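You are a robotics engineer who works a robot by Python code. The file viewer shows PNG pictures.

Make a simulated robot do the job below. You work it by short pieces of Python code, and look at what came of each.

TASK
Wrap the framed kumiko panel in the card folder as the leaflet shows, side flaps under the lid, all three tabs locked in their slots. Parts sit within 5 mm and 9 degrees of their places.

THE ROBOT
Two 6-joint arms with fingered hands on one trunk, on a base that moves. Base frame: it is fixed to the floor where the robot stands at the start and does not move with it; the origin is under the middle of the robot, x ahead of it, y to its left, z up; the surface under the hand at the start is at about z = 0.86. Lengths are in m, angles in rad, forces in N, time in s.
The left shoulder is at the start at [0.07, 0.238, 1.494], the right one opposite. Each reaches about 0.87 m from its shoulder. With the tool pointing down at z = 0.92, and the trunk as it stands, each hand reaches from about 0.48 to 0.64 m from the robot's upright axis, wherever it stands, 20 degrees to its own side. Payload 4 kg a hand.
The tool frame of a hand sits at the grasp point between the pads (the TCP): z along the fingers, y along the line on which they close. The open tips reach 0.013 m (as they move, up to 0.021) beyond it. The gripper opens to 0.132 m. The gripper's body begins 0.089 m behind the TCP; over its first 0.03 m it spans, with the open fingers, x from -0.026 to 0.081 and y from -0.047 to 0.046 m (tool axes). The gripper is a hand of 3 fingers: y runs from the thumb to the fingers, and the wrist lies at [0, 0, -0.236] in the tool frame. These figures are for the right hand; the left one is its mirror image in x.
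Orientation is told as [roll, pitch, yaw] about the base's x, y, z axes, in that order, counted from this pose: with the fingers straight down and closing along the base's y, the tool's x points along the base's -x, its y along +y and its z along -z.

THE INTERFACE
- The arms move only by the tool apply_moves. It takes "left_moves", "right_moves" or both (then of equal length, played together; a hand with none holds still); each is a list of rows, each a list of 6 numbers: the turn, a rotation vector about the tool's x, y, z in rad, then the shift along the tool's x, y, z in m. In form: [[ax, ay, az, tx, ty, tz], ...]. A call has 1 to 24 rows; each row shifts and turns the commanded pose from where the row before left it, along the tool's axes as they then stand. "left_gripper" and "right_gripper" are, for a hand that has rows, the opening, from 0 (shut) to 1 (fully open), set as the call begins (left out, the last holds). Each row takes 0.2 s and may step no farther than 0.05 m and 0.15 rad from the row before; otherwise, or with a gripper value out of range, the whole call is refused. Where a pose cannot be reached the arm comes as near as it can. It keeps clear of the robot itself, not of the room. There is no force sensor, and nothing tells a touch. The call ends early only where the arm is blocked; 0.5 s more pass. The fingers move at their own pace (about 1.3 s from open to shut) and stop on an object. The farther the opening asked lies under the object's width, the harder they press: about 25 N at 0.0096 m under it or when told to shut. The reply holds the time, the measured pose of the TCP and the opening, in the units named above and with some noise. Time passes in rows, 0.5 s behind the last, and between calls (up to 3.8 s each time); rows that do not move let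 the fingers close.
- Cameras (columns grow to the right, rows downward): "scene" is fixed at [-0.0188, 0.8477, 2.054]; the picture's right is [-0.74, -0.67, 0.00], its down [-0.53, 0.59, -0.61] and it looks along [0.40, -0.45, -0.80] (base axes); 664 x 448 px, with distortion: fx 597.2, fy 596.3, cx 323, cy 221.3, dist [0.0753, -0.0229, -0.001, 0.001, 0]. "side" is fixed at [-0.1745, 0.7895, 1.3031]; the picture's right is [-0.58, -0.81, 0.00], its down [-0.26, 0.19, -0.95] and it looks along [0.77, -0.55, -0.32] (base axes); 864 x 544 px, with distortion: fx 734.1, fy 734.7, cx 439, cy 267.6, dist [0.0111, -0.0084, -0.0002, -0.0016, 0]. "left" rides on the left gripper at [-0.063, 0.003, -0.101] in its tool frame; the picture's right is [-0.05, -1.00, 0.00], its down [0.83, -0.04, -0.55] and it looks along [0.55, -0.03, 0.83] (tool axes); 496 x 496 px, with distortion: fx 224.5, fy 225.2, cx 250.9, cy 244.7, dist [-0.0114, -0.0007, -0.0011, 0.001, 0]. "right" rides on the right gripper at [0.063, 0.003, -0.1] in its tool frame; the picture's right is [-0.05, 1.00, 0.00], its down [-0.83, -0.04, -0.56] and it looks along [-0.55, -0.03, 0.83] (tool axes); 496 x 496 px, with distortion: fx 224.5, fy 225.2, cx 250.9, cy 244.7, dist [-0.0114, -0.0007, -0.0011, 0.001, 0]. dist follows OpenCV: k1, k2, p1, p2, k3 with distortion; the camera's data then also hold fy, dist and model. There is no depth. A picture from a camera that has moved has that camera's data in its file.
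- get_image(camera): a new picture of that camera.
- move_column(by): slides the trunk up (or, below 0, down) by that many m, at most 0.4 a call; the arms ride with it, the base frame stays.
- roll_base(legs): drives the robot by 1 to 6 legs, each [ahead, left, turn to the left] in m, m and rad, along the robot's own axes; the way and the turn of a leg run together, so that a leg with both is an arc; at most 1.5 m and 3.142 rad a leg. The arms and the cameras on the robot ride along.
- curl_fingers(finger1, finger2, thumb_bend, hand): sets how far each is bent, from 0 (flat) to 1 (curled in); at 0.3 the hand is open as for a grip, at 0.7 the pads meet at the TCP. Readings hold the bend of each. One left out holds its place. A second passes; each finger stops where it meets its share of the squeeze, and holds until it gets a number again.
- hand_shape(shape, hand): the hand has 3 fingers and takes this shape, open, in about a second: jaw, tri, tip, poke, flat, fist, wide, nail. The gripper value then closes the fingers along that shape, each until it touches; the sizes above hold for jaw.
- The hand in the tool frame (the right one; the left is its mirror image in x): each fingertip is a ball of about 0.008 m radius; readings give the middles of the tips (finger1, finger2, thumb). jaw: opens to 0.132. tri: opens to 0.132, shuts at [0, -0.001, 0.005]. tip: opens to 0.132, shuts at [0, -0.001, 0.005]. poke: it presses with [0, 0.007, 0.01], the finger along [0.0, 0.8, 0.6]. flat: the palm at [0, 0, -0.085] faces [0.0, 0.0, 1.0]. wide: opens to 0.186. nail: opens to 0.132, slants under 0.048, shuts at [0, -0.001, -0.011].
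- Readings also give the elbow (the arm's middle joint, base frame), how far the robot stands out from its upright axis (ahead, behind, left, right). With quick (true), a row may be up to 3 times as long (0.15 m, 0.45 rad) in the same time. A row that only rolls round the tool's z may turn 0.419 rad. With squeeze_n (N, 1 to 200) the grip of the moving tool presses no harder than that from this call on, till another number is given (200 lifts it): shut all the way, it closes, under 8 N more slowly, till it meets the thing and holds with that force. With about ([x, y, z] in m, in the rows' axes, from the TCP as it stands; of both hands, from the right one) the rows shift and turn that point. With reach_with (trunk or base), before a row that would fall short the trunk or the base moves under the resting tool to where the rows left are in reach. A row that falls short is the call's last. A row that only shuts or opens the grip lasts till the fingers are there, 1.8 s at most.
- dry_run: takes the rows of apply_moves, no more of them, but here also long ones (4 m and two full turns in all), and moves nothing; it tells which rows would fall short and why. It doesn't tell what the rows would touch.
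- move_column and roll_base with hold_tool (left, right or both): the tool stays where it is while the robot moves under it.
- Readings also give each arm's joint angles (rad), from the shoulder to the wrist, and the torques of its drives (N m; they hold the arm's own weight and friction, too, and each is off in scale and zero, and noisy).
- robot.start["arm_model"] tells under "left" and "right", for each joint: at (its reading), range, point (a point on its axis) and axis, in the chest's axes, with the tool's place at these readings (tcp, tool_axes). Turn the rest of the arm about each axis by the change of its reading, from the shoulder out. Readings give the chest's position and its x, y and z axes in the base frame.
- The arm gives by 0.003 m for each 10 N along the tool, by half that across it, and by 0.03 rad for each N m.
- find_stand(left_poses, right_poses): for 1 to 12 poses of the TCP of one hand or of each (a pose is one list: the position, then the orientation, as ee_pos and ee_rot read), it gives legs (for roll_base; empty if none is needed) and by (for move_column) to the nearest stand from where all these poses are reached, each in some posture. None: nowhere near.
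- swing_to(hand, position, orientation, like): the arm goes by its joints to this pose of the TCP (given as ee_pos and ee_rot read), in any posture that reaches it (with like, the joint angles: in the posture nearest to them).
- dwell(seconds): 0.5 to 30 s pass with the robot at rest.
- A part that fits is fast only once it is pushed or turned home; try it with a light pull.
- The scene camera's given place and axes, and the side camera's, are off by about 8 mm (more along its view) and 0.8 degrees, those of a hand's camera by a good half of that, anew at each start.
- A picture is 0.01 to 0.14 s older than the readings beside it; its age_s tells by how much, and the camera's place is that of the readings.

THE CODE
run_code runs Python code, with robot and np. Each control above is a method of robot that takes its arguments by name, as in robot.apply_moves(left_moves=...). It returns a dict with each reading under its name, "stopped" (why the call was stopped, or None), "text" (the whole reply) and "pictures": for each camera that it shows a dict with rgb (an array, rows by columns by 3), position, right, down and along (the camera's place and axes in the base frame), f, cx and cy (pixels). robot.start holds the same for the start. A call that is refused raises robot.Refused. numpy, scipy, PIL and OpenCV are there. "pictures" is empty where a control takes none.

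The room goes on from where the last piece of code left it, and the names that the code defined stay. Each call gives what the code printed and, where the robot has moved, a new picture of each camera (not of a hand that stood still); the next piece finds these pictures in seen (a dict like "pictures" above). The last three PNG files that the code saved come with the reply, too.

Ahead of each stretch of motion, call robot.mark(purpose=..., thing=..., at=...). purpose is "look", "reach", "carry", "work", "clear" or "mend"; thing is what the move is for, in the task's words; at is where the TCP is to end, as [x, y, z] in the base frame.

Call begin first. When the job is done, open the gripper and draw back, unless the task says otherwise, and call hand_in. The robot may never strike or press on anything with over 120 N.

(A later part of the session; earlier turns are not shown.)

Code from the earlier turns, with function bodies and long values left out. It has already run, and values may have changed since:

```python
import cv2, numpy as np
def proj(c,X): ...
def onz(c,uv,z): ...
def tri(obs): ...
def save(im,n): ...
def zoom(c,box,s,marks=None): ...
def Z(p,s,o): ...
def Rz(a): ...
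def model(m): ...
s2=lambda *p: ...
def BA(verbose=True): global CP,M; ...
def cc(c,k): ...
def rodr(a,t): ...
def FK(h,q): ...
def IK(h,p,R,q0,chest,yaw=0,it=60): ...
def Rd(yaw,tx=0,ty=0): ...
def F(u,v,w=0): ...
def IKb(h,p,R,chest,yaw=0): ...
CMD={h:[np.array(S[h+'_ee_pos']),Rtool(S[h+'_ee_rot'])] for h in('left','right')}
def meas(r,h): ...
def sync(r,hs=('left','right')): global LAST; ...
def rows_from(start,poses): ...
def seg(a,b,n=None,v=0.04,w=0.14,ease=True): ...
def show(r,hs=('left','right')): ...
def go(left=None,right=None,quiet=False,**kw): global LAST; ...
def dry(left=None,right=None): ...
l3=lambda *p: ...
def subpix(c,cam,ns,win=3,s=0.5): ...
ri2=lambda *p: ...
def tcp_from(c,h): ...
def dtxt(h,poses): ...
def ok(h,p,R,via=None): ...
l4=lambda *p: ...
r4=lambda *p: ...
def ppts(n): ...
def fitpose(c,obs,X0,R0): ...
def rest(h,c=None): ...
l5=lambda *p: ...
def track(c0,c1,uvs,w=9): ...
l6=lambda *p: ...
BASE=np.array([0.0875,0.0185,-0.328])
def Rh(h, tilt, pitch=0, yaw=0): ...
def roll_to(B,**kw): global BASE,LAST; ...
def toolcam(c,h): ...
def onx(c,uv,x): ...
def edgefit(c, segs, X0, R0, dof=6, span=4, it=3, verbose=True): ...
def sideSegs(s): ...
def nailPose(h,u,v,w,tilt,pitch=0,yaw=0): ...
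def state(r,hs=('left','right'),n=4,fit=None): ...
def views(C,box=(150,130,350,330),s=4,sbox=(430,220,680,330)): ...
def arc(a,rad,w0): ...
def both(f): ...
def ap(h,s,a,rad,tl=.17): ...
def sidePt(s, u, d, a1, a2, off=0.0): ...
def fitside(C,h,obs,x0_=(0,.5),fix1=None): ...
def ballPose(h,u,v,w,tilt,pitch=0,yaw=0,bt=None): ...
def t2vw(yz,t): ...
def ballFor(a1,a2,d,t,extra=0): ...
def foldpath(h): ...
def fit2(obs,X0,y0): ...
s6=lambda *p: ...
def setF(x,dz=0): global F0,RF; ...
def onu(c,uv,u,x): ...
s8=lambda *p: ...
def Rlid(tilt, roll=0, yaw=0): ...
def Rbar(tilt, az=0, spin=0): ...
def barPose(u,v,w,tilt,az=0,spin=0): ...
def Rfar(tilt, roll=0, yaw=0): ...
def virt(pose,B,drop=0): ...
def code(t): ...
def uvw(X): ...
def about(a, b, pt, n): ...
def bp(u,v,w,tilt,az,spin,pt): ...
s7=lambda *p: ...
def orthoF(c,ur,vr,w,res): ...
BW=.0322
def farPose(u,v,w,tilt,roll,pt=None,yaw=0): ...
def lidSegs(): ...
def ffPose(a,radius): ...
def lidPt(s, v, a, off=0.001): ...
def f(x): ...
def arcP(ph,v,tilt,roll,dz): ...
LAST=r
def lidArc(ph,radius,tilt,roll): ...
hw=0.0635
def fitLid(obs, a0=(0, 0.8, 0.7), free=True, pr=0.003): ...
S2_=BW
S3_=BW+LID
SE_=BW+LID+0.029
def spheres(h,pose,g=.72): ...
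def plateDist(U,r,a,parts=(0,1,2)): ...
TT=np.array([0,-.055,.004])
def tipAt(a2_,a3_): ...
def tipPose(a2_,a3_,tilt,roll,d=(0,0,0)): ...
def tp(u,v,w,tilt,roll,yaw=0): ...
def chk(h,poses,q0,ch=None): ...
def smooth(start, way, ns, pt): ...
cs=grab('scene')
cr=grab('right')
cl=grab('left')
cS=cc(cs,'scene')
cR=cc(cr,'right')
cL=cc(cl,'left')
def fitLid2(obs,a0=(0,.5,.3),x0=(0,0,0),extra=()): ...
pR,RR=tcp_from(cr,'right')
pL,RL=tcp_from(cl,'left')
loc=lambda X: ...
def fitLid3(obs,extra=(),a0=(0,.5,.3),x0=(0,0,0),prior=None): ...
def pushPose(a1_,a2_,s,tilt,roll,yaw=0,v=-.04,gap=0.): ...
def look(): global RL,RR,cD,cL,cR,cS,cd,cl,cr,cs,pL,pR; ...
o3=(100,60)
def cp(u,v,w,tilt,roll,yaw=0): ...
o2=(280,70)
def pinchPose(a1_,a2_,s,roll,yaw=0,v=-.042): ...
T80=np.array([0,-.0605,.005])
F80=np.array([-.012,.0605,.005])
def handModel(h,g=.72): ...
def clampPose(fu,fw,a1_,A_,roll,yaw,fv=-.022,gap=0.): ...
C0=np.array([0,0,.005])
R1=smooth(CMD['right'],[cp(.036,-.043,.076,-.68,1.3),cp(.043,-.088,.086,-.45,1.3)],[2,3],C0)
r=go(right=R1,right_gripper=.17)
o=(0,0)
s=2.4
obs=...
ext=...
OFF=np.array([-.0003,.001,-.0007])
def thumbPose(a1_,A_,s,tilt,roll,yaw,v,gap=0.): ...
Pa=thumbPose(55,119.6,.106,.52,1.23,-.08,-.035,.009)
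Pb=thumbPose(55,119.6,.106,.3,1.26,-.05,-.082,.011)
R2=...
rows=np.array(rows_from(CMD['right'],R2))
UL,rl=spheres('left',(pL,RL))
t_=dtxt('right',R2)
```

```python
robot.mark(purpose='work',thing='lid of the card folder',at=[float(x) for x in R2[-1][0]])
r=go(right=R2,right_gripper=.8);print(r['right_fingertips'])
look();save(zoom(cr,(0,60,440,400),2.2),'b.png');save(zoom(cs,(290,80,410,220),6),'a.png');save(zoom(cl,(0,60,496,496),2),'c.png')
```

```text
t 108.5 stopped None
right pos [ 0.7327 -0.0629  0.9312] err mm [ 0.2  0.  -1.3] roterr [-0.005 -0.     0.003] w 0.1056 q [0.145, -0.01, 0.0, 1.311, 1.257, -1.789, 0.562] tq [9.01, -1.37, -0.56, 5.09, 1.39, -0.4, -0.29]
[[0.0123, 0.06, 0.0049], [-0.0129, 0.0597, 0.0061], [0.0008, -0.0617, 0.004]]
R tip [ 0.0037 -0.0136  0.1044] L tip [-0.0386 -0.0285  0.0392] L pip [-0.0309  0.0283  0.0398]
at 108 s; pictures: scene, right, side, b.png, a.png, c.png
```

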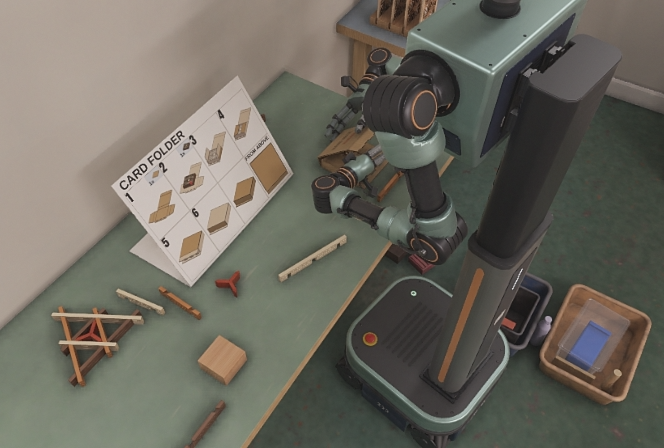

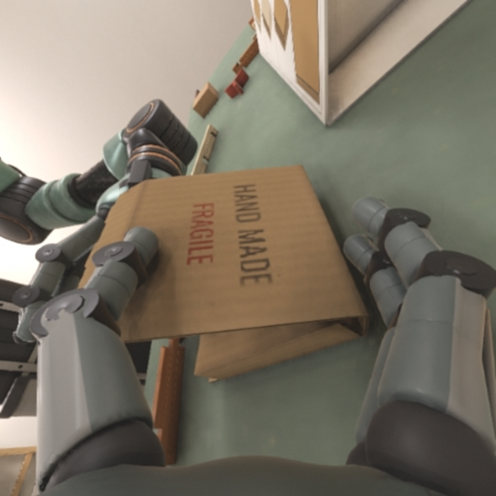

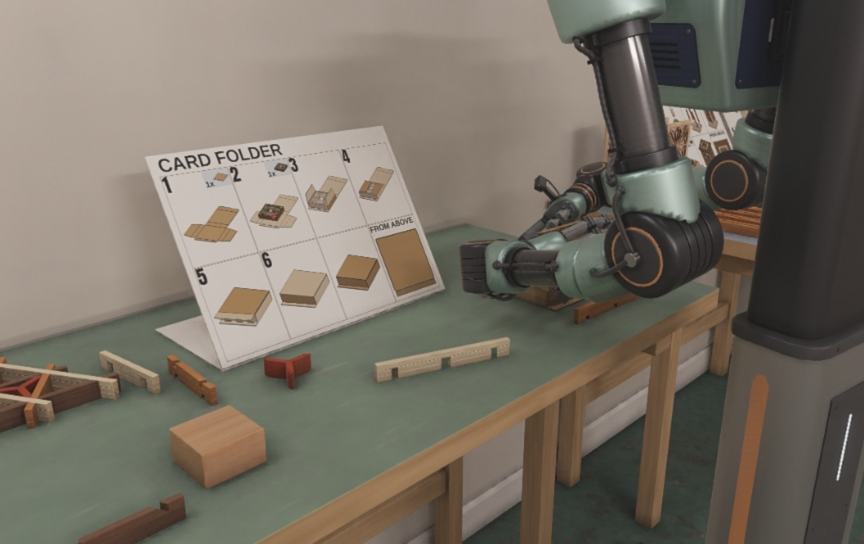

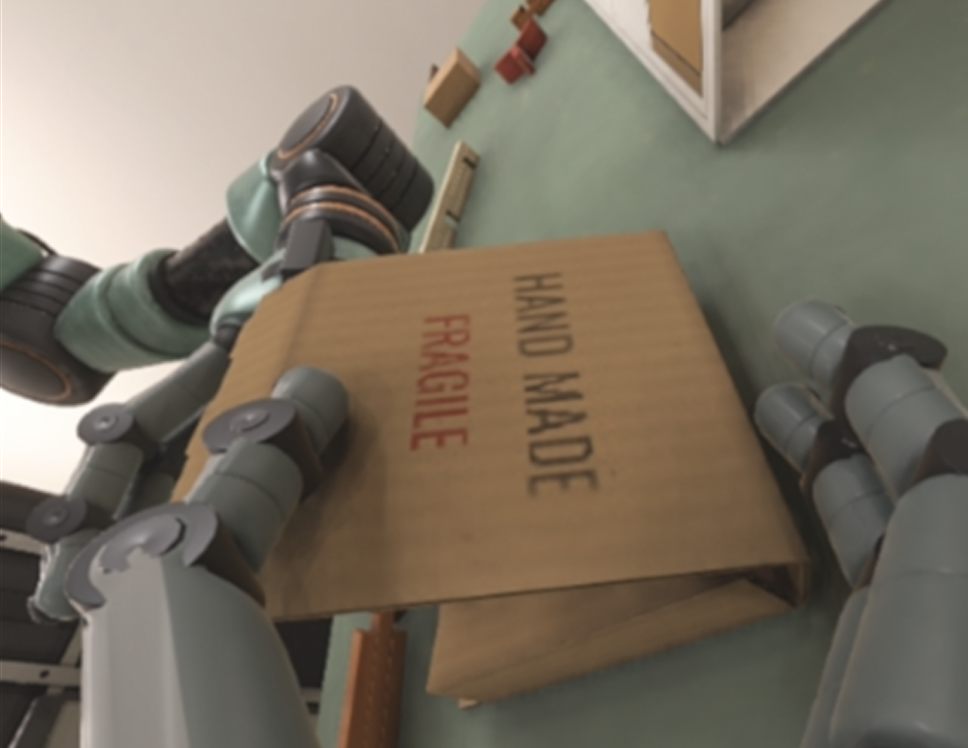

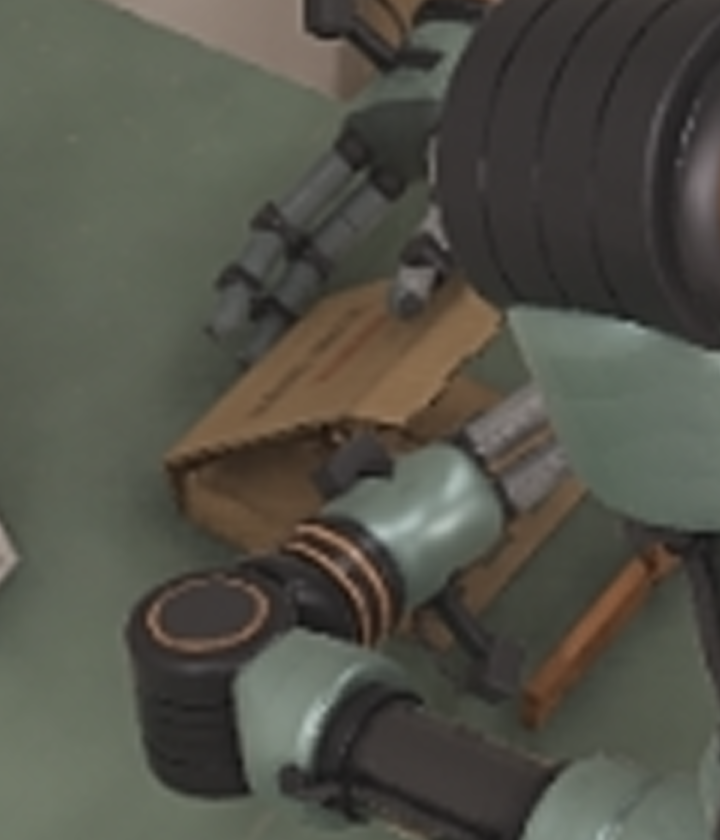

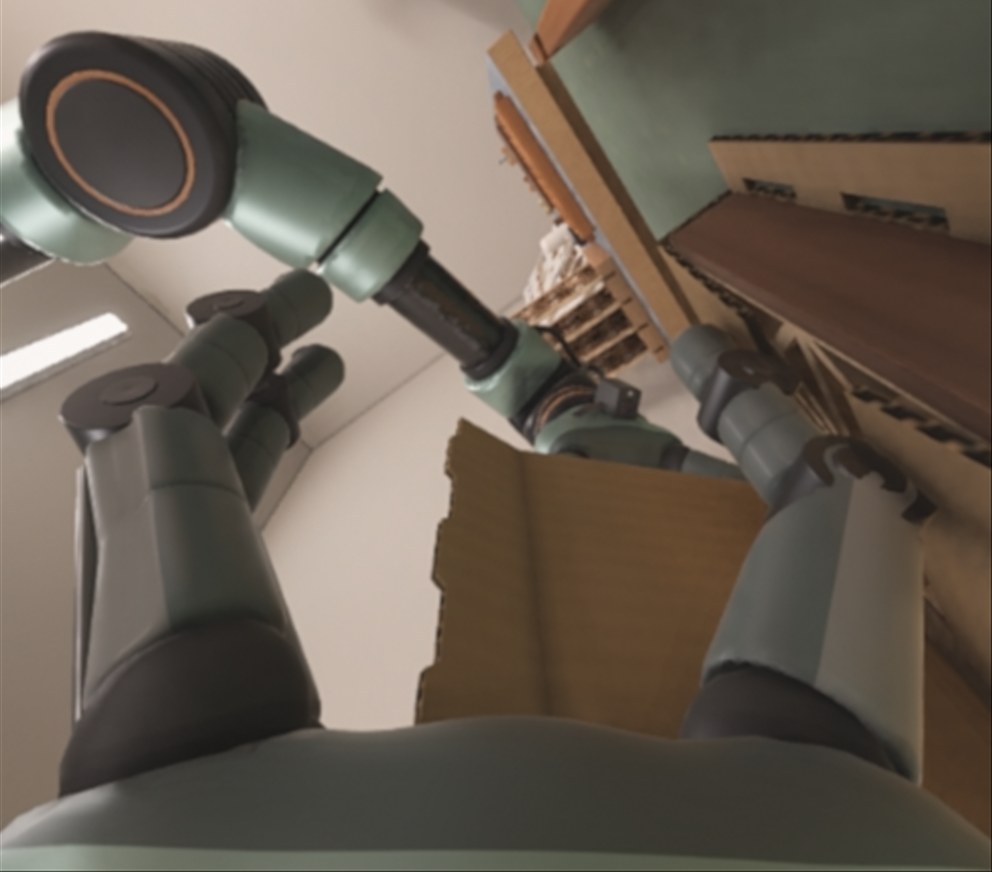

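```python
o=(0,60);s=2.2;o4=(0,60)
obs=[(cR,S2_,-hw,-.001,Z((808,561),s,o)),(cR,S2_,hw,-.001,Z((665,231),s,o)),(cR,S3_,hw,-.001,Z((316,264),s,o)),(cR,0,-hw,-.001,Z((798,607),s,o)),
(cL,S3_,-hw,.001,Z((521,452),2,o4)),(cL,SE_,-hw,.001,Z((462,418),2,o4)),(cS,S2_,hw,0,Z((166,462),6,(290,80)))]
ext=[(cR,(-.077,-.0635,.001),Z((459,706),s,o)),(cL,(-.077,-.0635,.002),Z((709,141),2,o4)),(cL,(-.0658,-.012,.002),Z((842,193),2,o4)),(cL,(-.0658,.012,.002),Z((945,208),2,o4))]
x=fitLid3(obs,ext,(1.2,1.1,.4))
print('thumb',uvw(pR+RR@T80),'f2',uvw(pR+RR@F80))
a=x[:3];n=np.array([np.sin(a[0]+a[1]),0,-np.cos(a[0]+a[1])]);B2_=lidPt(BW,0,a,0)+x[[3,4,6]]
print('thumb off lid',(uvw(pR+RR@T80)-B2_)@n,'finger off wall',(uvw(pR+RR@F80)-B2_)@np.array([np.sin(a[0]),0,-np.cos(a[0])]))
chest=np.array(LAST['chest position']);qL=LAST['left_joint angles']
for az in(.1,0,-.1):
  for spin in(.2,.35):
    out=[]
    for u,w,tilt in((-.105,.05,1.4),(-.088,.04,1.38),(-.075,.016,1.33)):
        P_=bp(u,-.012,w,tilt,az,spin,TT);q,e,mg,_=IK('left',*P_,qL,chest);out.append(code(dtxt('left',[P_]))+'%.2f'%mg)
    print(az,spin,out,q.round(2))
```

```text
ang [66.2 72.9 21.7] du,dv,dz mm [-0.1  0.4 -0.5] yaw -0.7 res [ 0.3 -0.   0.4 -2.6 -0.1 -2.4  2.4 -1.3 -0.7 -2.1 -1.1 -0.9 -0.8 -0.8 -0.8  0.3 -0.6 -0.3 -0.5 -1.3  0.3 -0.8]
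thumb [-0.0006 -0.0122  0.1077] f2 [ 0.0826 -0.025   0.02  ]
thumb off lid 0.008449845982147819 finger off wall 0.009754011792692537
0.1 0.2 [' ok 0.27', ' ok 0.27', ' ok 0.27'] [-0.49 -0.13  0.    1.86  1.23 -1.49 -1.96]
0.1 0.35 [' ok 0.26', ' ok 0.27', ' ok 0.27'] [-0.53 -0.13  0.    1.87  1.25 -1.45 -2.14]
0 0.2 [' bod0.24', ' bod0.25', ' ok 0.25'] [-0.56 -0.15  0.    1.9   1.24 -1.4  -1.98]
0 0.35 [' bod0.23', ' bod0.24', ' bod0.24'] [-0.6  -0.16  0.    1.9   1.25 -1.36 -2.16]
-0.1 0.2 [' bod0.21', ' bod0.22', ' bod0.22'] [-0.62 -0.18  0.    1.92  1.24 -1.31 -2.  ]
-0.1 0.35 [' bod0.19', ' bod0.20', ' bod0.20'] [-0.66 -0.2   0.    1.93  1.26 -1.28 -2.19]
at 108 s; pictures: scene, side
```

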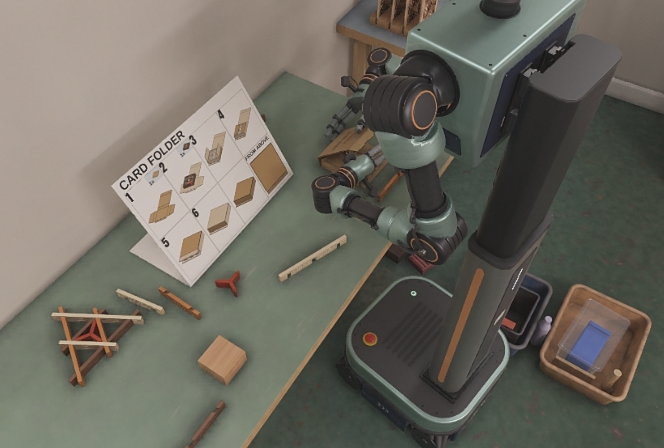

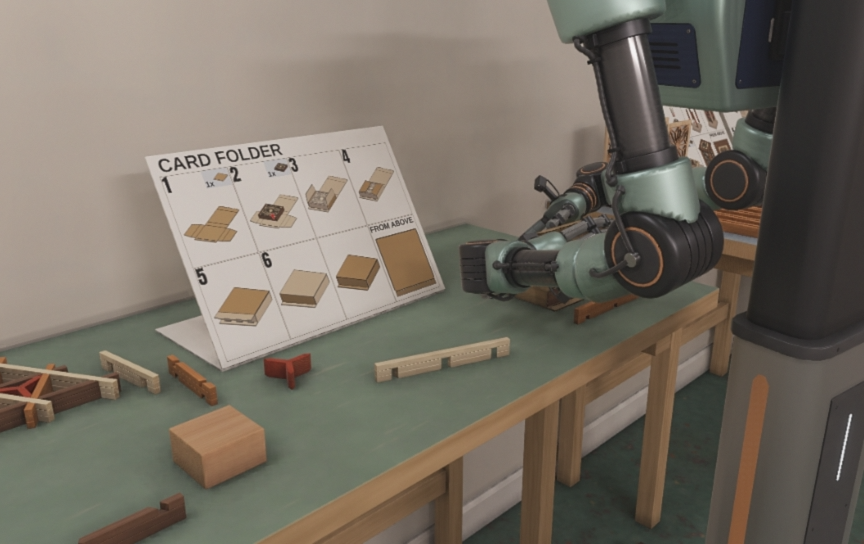

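```python
print(BASE)
for back in(.05,.07,.09):
  Bn=BASE+np.array([-back,0,0])
  for az in(-.05,-.15):
    out=[]
    for u,w,tilt in((-.105,.05,1.4),(-.088,.04,1.38),(-.075,.016,1.36)):
        P_=virt(bp(u,-.012,w,tilt,az,.25,TT),Bn);q,e,mg,_=IK('left',*P_,qL,chest);out.append(code(dtxt('left',[P_]))+'%.2f'%mg)
    print(back,az,out,q.round(2))
  for fu,a1_,A_ in((.075,85,150),(.0725,90,178)):
    P_=virt(clampPose(fu,.022,a1_,A_,1.22,-.05)[0],Bn);print('  right',code(dtxt('right',[P_])),IK('right',*P_,LAST['right_joint angles'],chest)[0].round(2))
```

```text
[ 0.3366 -0.0496  0.001 ]
0.05 -0.05 [' bod0.24', ' ok 0.25', ' ok 0.26'] [-0.44 -0.14  0.    1.81  1.28 -1.34 -2.  ]
0.05 -0.15 [' bod0.20', ' bod0.21', ' bod0.23'] [-0.51 -0.17  0.    1.84  1.28 -1.25 -2.01]
  right  ok  [ 0.27 -0.02  0.    1.15  1.21 -1.77  0.35]
  right  ok  [ 0.11 -0.01  0.    1.32  1.2  -1.63 -0.06]
0.07 -0.05 [' ok 0.25', ' ok 0.26', ' ok 0.27'] [-0.38 -0.13  0.    1.77  1.28 -1.34 -1.97]
0.07 -0.15 [' bod0.21', ' bod0.22', ' bod0.24'] [-0.45 -0.16  0.    1.8   1.27 -1.25 -1.99]
  right  ok  [ 0.35 -0.02  0.    1.04  1.21 -1.76  0.32]
  right  ok  [ 0.17 -0.01  0.    1.24  1.2  -1.62 -0.07]
0.09 -0.05 [' ok 0.25', ' ok 0.26', ' ok 0.28'] [-0.32 -0.13  0.    1.72  1.28 -1.33 -1.96]
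0.09 -0.15 [' bod0.22', ' bod0.23', ' ok 0.24'] [-0.39 -0.16  0.    1.76  1.27 -1.24 -1.96]
  right  ok  [ 0.43 -0.02  0.    0.92  1.2  -1.74  0.29]
  right  ok  [ 0.25 -0.01  0.    1.15  1.2  -1.61 -0.09]
at 108 s; pictures: scene, side
```

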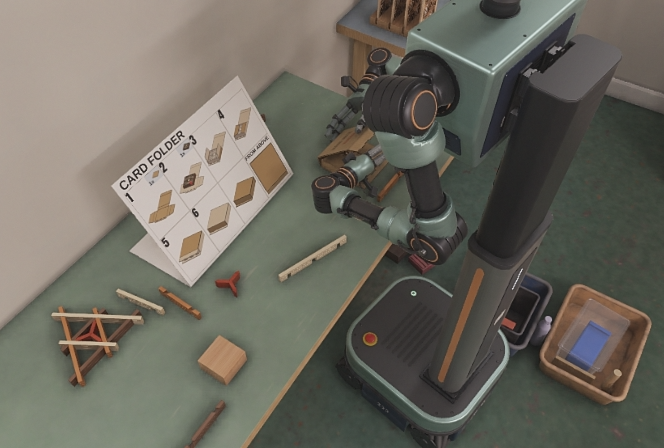

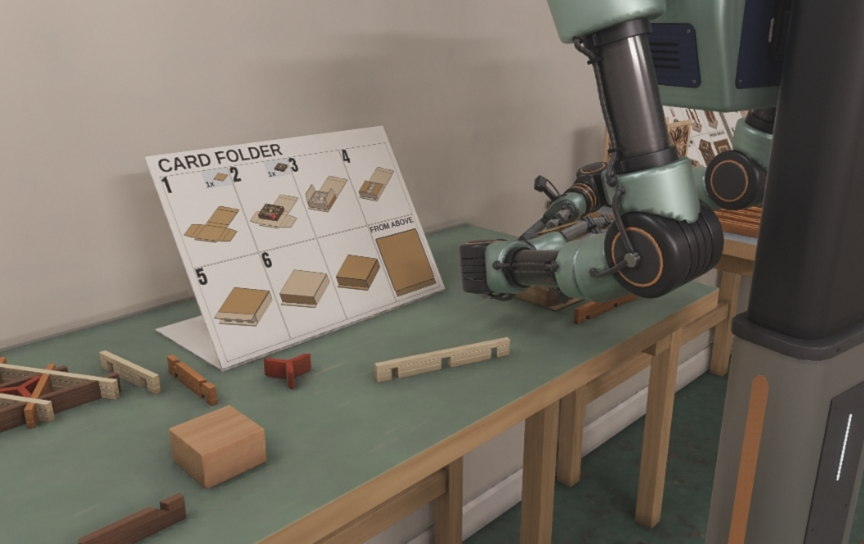

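```python
RC=[]
for fu,a1_,A_ in((.0808,70,141.5),(.078,75,145),(.0752,81,148.5),(.0735,85,151)):
    P_,t,th,s_=clampPose(fu,.022,a1_,A_,1.22,-.09,fv=-.023,gap=-.0005);RC.append(P_);print(round(t,3),th.round(4),round(s_,4))
tipm=uvw(pL+RL@TT);tipc=uvw(CMD['left'][0]+CMD['left'][1]@TT);print(tipm,tipc)
Lu=bp(tipc[0]-.001,tipc[1]+.003,.0505,1.455,.14,.66,TT)
LC=[tuple(CMD['left'])]*4+about(CMD['left'],Lu,TT,4)
for d in(0,.01,.02,.03,.04,.06,.09):
    U,r_=spheres('left',(Lu[0]+[-d,0,0],Lu[1]));dd=plateDist(U,r_,np.radians([85,66,24]));print(d,round(dd.min(),4),dd.argmin(),end=' | ')
dry(left=LC,right=RC)
robot.mark(purpose='work',thing='lid of the card folder',at=[float(x) for x in RC[-1][0]])
r=go(right=RC)
look();save(zoom(cr,(0,60,440,400),2.2),'b.png');save(zoom(cs,(290,80,410,220),6),'a.png');save(zoom(cl,(0,60,496,496),2),'c.png')
```

```text
0.671 [-0.0062 -0.011   0.1061] 0.11
0.622 [-0.0131 -0.0106  0.1016] 0.1096
0.569 [-0.0199 -0.0103  0.0967] 0.1089
0.529 [-0.0245 -0.01    0.0928] 0.1084
[-0.0386 -0.0285  0.0392] [-0.0403 -0.0275  0.0355]
0 0.0071 1 | 0.01 0.0108 0 | 0.02 0.0121 1 | 0.03 0.0133 1 | 0.04 0.0152 85 | 0.06 0.0226 85 | 0.09 0.0468 84 | every row is in reach
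left fingertips at the last pose, as now bent (base frame): [[0.57, -0.089, 0.987], [0.589, -0.09, 1.001], [0.647, -0.076, 0.907]]
right fingertips at the last pose, as now bent (base frame): [[0.771, -0.052, 0.904], [0.759, -0.06, 0.884], [0.66, -0.061, 0.955]]
t 109.6 stopped None
right pos [ 0.7168 -0.0625  0.9265] err mm [2.4 0.3 1.2] roterr [ 0.    -0.002  0.003] w 0.1057 q [0.054, -0.01, 0.0, 1.424, 1.234, -1.751, 0.403] tq [6.11, -1.35, -0.38, 4.94, 0.45, -0.76, -0.39]
Traceback (most recent call last):
  File "code114", line 12, in <module>
    look();save(zoom(cr,(0,60,440,400),2.2),'b.png');save(zoom(cs,(290,80,410,220),6),'a.png');save(zoom(cl,(0,60,496,496),2),'c.png')
    ~~~~^^
  File "code92", line 12, in look
    cs=grab('scene');cr=grab('right');cd=grab('side');cl=grab('left');cS=cc(cs,'scene');cR=cc(cr,'right');cD=cc(cd,'side');cL=cc(cl,'left')
                                                                         ~~^^^^^^^^^^^^
  File "code9", line 2, in cc
    def cc(c,k): return corr(c,CP[k])
                        ~~~~^^^^^^^^^
  File "code8", line 3, in corr
    d=dict(c);R=RC(c);d['position']=np.array(c['position'])+R.T@p[3:6]
                ~~^^^
TypeError: 'list' object is not callable
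at 110 s; pictures: scene, right, side
```

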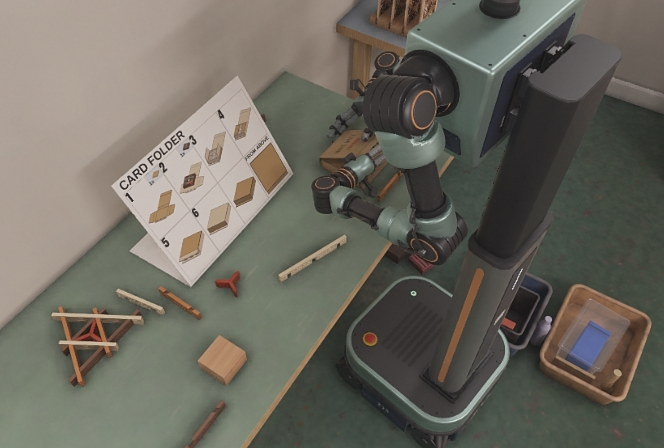

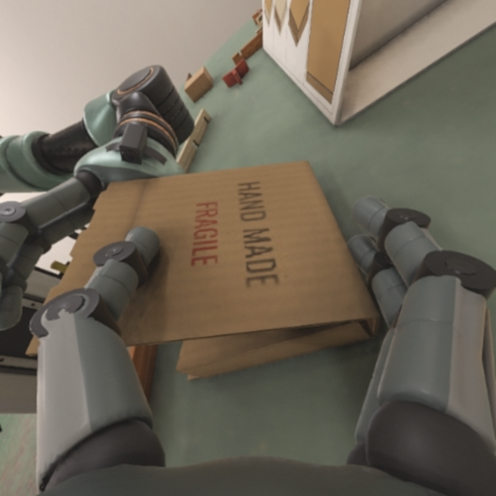

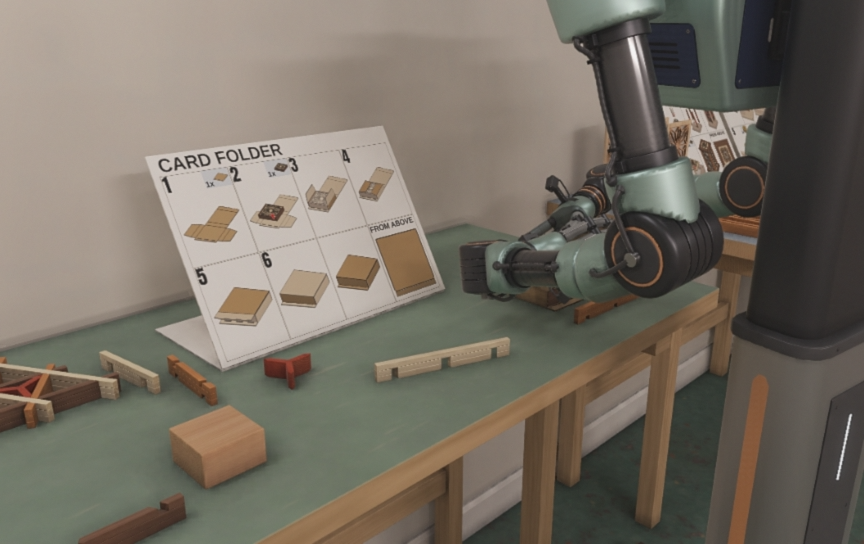

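```python
RCposes=RC
RC=lambda c:np.array([c['right'],c['down'],c['along']],float)
print(proj(cc(cs,'scene'),F(0,0,0)),proj(cS,F(0,0,0)))
look();save(zoom(cr,(0,60,440,400),2.2),'b.png');save(zoom(cs,(290,80,410,220),6),'a.png');save(zoom(cl,(0,60,496,496),2),'c.png')
```

```text
[353.4097 162.0593] [353.4154 162.0541]
R tip [-0.0177 -0.0119  0.0877] L tip [-0.0381 -0.0279  0.0386] L pip [-0.0306  0.029   0.0391]
at 110 s; pictures: b.png, a.png, c.png
```

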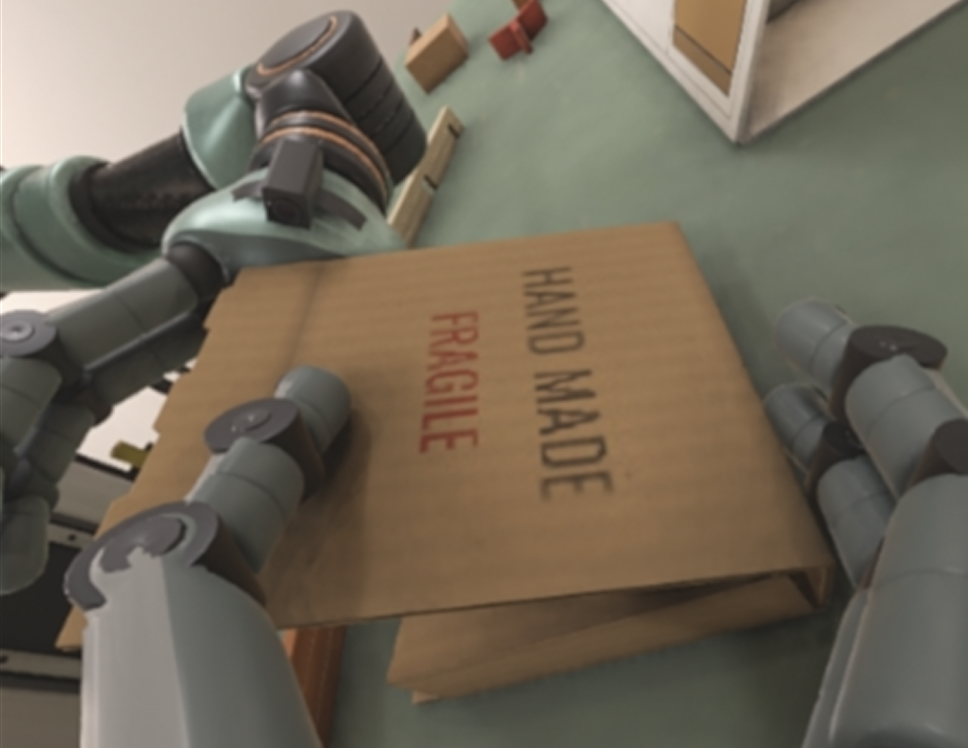

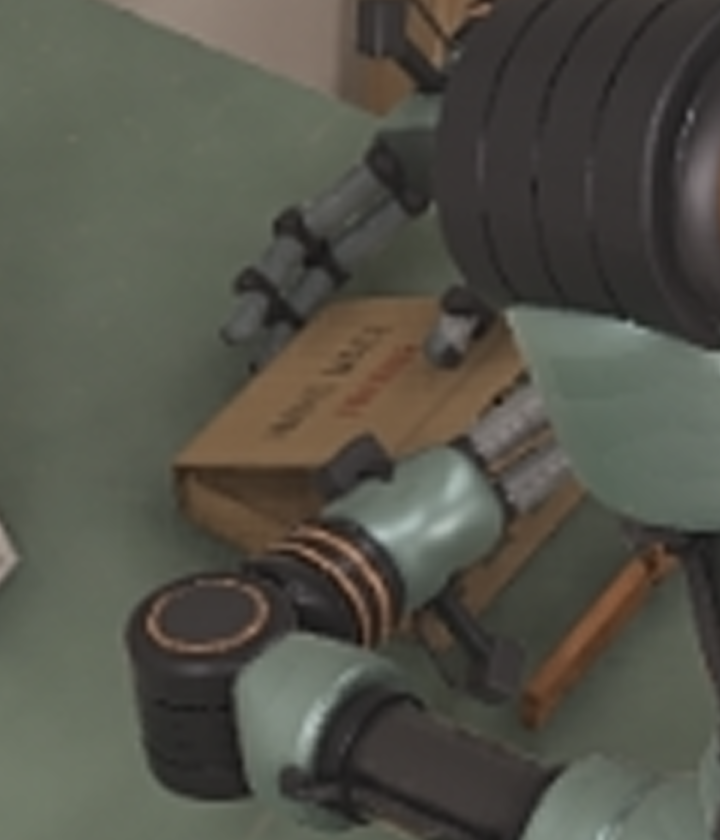

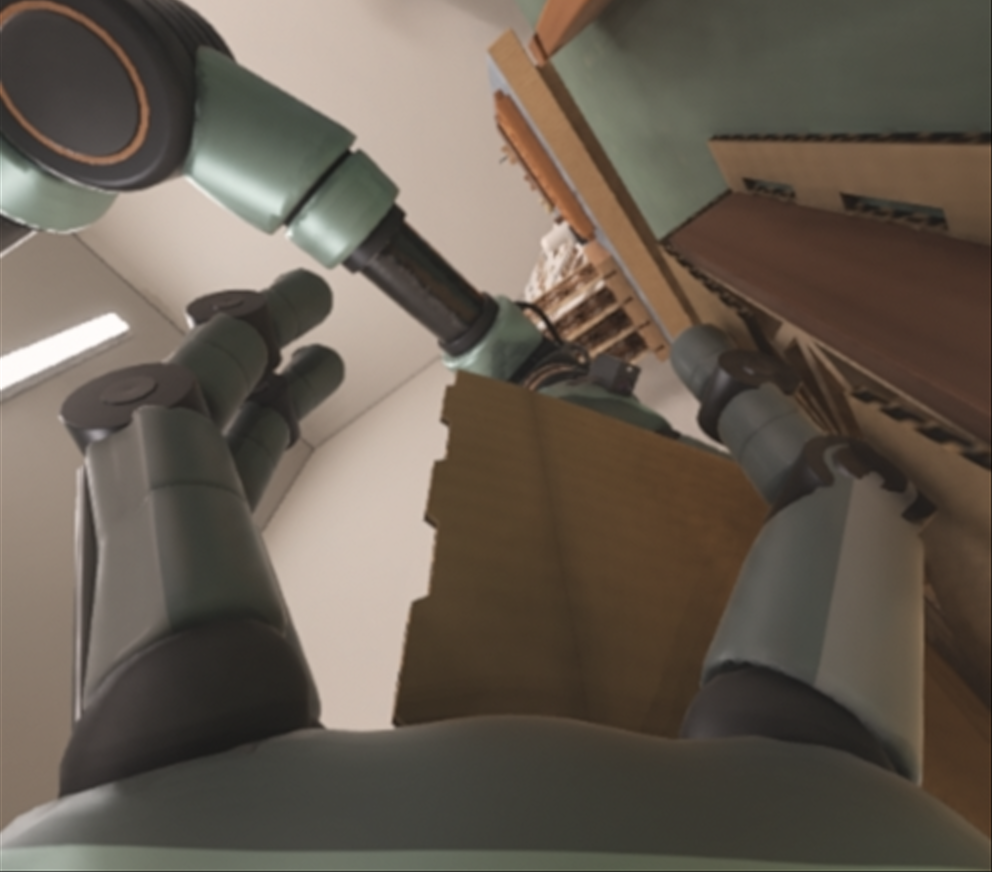

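```python
o=(0,60);s=2.2
obs=[(cR,S2_,-hw,-.001,Z((832,565),s,o)),(cR,S2_,hw,-.001,Z((677,221),s,o)),(cR,S3_,hw,-.001,Z((326,261),s,o)),(cR,SE_,hw,-.001,Z((242,268),s,o)),(cR,SE_,-hw,-.001,Z((55,646),s,o)),(cR,0,-hw,-.001,Z((817,612),s,o)),
(cL,S3_,-hw,.001,Z((533,392),2,o4)),(cL,SE_,-hw,.001,Z((458,370),2,o4)),(cS,S2_,hw,0,Z((174,466),6,(290,80)))]
ext=[(cR,(-.077,-.0635,.001),Z((411,701),s,o)),(cL,(-.077,-.0635,.002),Z((709,141),2,o4)),(cL,(-.0658,-.012,.002),Z((842,193),2,o4)),(cL,(-.0658,.012,.002),Z((945,208),2,o4))]
x=fitLid3(obs,ext,(1.4,1.1,.1))
loc=lambda s_,v_:Rz(x[5])@lidPt(s_,v_,x[:3],0)+x[[3,4,6]]
for nm,s_,v_ in(('B3 left',S3_,hw),('corner',SE_,hw),('tab',SE_+.003,.05)):
    print(nm,loc(s_,v_).round(4),(RL.T@(F(*loc(s_,v_))-pL)).round(4))
UL,rl=spheres('left',(pL,RL));dd=plateDist(UL,rl,x[:3]);i=np.argsort(dd)[:5];print(i,dd[i].round(4),UL[i].round(3))
print('thumb',uvw(pR+RR@T80),'f2',uvw(pR+RR@F80))
save(zoom(cr,(40,130,200,260),6),'b.png')
```

```text
ang [75.9 75.4 -1.4] du,dv,dz mm [ 1.1 -0.3 -2. ] yaw -0.9 res [ 1.5 -0.2  1.  -3.5 -2.  -2.6 -0.1 -2.  -2.5 -0.2  2.1 -2.2  0.7 -3.7  2.6 -5.1 -0.8 -1.1 -1.4 -0.1  0.4 -0.9  0.2 -1.5  0.6 -0.7]
B3 left [-0.0384  0.0638  0.0916] [ 0.0237 -0.0167 -0.0918]
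corner [-0.0635  0.0642  0.1061] [ 0.0138  0.0105 -0.0918]
tab [-0.0663  0.0507  0.1076] [ 0.014   0.0138 -0.0784]
[21 86 85 63 22] [0.0064 0.0065 0.0077 0.0082 0.0094] [[-0.079  0.072  0.123]
 [-0.037  0.076  0.091]
 [-0.032  0.076  0.083]
 [-0.048  0.075  0.106]
 [-0.082  0.064  0.126]]
thumb [-0.0225 -0.0105  0.0902] f2 [ 0.0755 -0.0233  0.0193]
at 110 s; pictures: b.png
```

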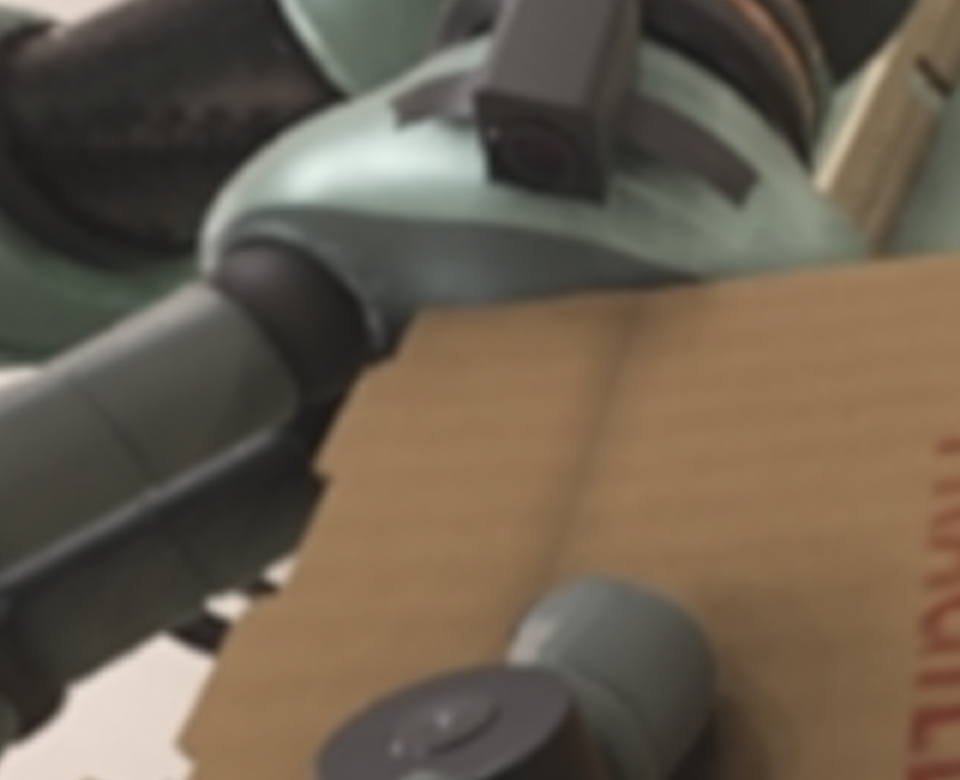

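```python
_hm3=handModel
def handModel(h,g=.72):
    S=_hm3(h,g);E=[[x,y,-.090,.001] for x in np.linspace(-.025,.025,6) for y in np.linspace(-.046,.045,10)]
    return np.vstack([S,E])
OFF=np.array([0.,.0005,-.001])
La=bp(tipc[0],tipc[1]+.003,.0435,1.53,.14,.66,TT);Lu=bp(tipc[0]-.002,tipc[1]+.005,.0515,1.53,.14,.64,TT)
for nm,P_ in(('now',(pL,RL)),('a',La),('u',Lu)):
    U,r_=spheres('left',P_);dd=plateDist(U,r_,np.radians([73,78,24]));k=(U[:,2]-r_)[21:].argmin()+21
    print(nm,'gap',dd.min().round(4),dd.argmin(),'link',dd[:7].min().round(4),'pip',U[6].round(4),'low',U[k].round(3),(U[k,2]-r_[k]).round(3))
for d in(0,.01,.02,.03,.04,.06,.09):
    U,r_=spheres('left',(Lu[0]+[-d,0,0],Lu[1]));dd=plateDist(U,r_,np.radians([73,78,24]));print(d,round(dd.min(),4),dd.argmin(),end=' | ')
Pr,t,th,s_=clampPose(.0785,.0215,73,151,1.22,-.09,fv=-.023,gap=-.0005);print(t,th,s_)
LC=about(CMD['left'],La,TT,3)+about(La,Lu,TT,4)
RD=seg(CMD['right'],Pr,n=2)
dry(left=LC,right=RD)
```

```text
now gap -0.0014 195 link 0.0173 pip [-0.0306  0.029   0.0391] low [-0.124  0.107  0.047] 0.031
a gap 0.0017 194 link 0.0175 pip [-0.0301  0.0318  0.0406] low [-0.12   0.114  0.047] 0.031
u gap 0.0029 193 link 0.0121 pip [-0.0321  0.0338  0.0486] low [-0.122  0.116  0.057] 0.041
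0 0.0029 193 | 0.01 0.0045 194 | 0.02 0.0058 194 | 0.03 0.0072 194 | 0.04 0.0086 194 | 0.06 0.0182 193 | 0.09 0.0413 192 | 0.5291242632138288 [-0.0195 -0.01    0.0923] 0.11064470578277903
every row is in reach
left fingertips at the last pose, as now bent (base frame): [[0.57, -0.079, 0.99], [0.59, -0.079, 1.004], [0.646, -0.074, 0.908]]
right fingertips at the last pose, as now bent (base frame): [[0.775, -0.051, 0.903], [0.766, -0.06, 0.882], [0.666, -0.061, 0.954]]
at 110 s; pictures: scene, side
```

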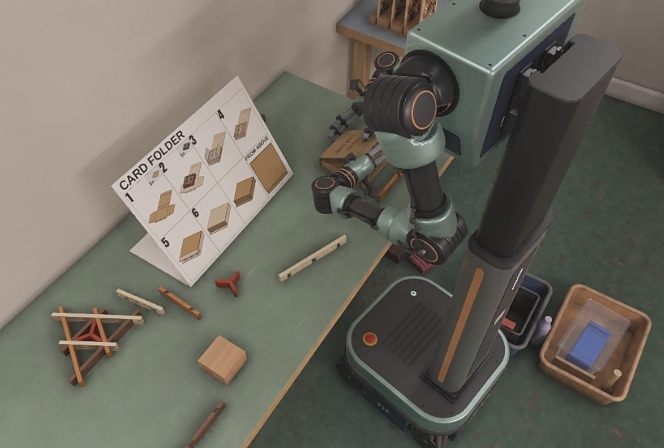

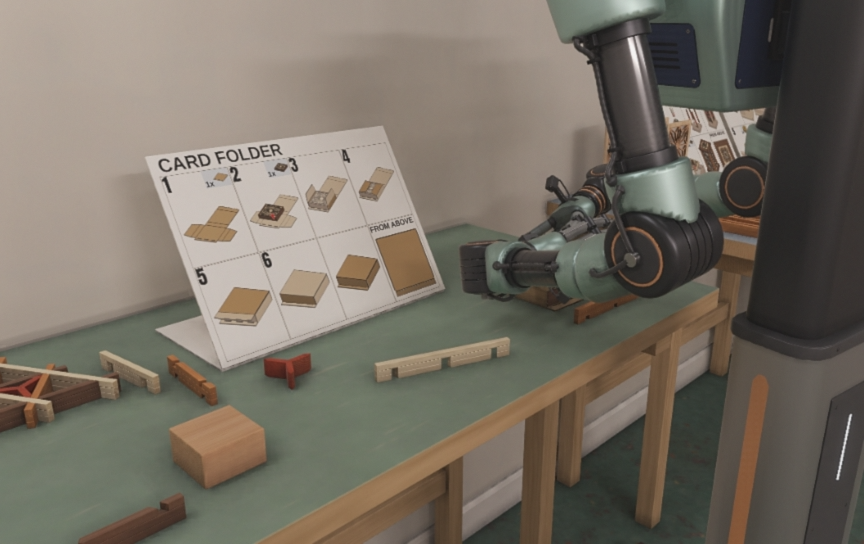

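```python
La=bp(tipc[0],tipc[1]+.0045,.0435,1.53,.13,.66,TT);Lu=bp(tipc[0]-.002,tipc[1]+.009,.052,1.53,.12,.64,TT)
for nm,P_ in(('a',La),('u',Lu)):
    U,r_=spheres('left',P_);dd=plateDist(U,r_,np.radians([73,78,24]));print(nm,'gap',dd.min().round(4),dd.argmin(),'link',dd[:7].min().round(4),'pip',U[6].round(4))
LC=about(CMD['left'],La,TT,3)+about(La,Lu,TT,4)
dry(left=LC,right=RD)
robot.mark(purpose='clear',thing='side flaps of the card folder',at=[float(x) for x in Lu[0]])
r=go(left=LC,right=RD)
look();save(zoom(cr,(0,60,440,400),2.2),'b.png');save(zoom(cs,(290,80,410,220),6),'a.png');save(zoom(cl,(150,60,496,460),2.5),'c.png')
```

```text
a gap 0.0034 194 link 0.0184 pip [-0.0306  0.0334  0.0406]
u gap 0.0072 193 link 0.0138 pip [-0.0332  0.038   0.0491]
every row is in reach
left fingertips at the last pose, as now bent (base frame): [[0.57, -0.077, 0.99], [0.589, -0.077, 1.005], [0.646, -0.07, 0.909]]
right fingertips at the last pose, as now bent (base frame): [[0.775, -0.051, 0.903], [0.766, -0.06, 0.882], [0.666, -0.061, 0.954]]
t 112.2 stopped None
left pos [ 0.6138 -0.0698  0.9549] err mm [ 2.1 -0.6 -2.9] roterr [ 0.002 -0.002  0.005] w 0.0941 q [-0.414, -0.072, 0.0, 1.74, 1.475, -1.541, -2.457] tq [2.81, -2.42, -1.16, 3.64, 0.49, -0.41, -0.06]
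right pos [ 0.7193 -0.0628  0.9241] err mm [-0.1 -0.6 -0.7] roterr [-0.002 -0.001 -0.   ] w 0.1059 q [0.063, -0.012, 0.0, 1.415, 1.23, -1.751, 0.401] tq [7.46, -1.88, -0.2, 6.17, 1.31, -0.39, -0.11]
R tip [-0.0155 -0.0131  0.0879] L tip [-0.0417 -0.0188  0.0479] L pip [-0.0328  0.0378  0.0451]
at 112 s; pictures: scene, right, left, side, b.png, a.png, c.png
```

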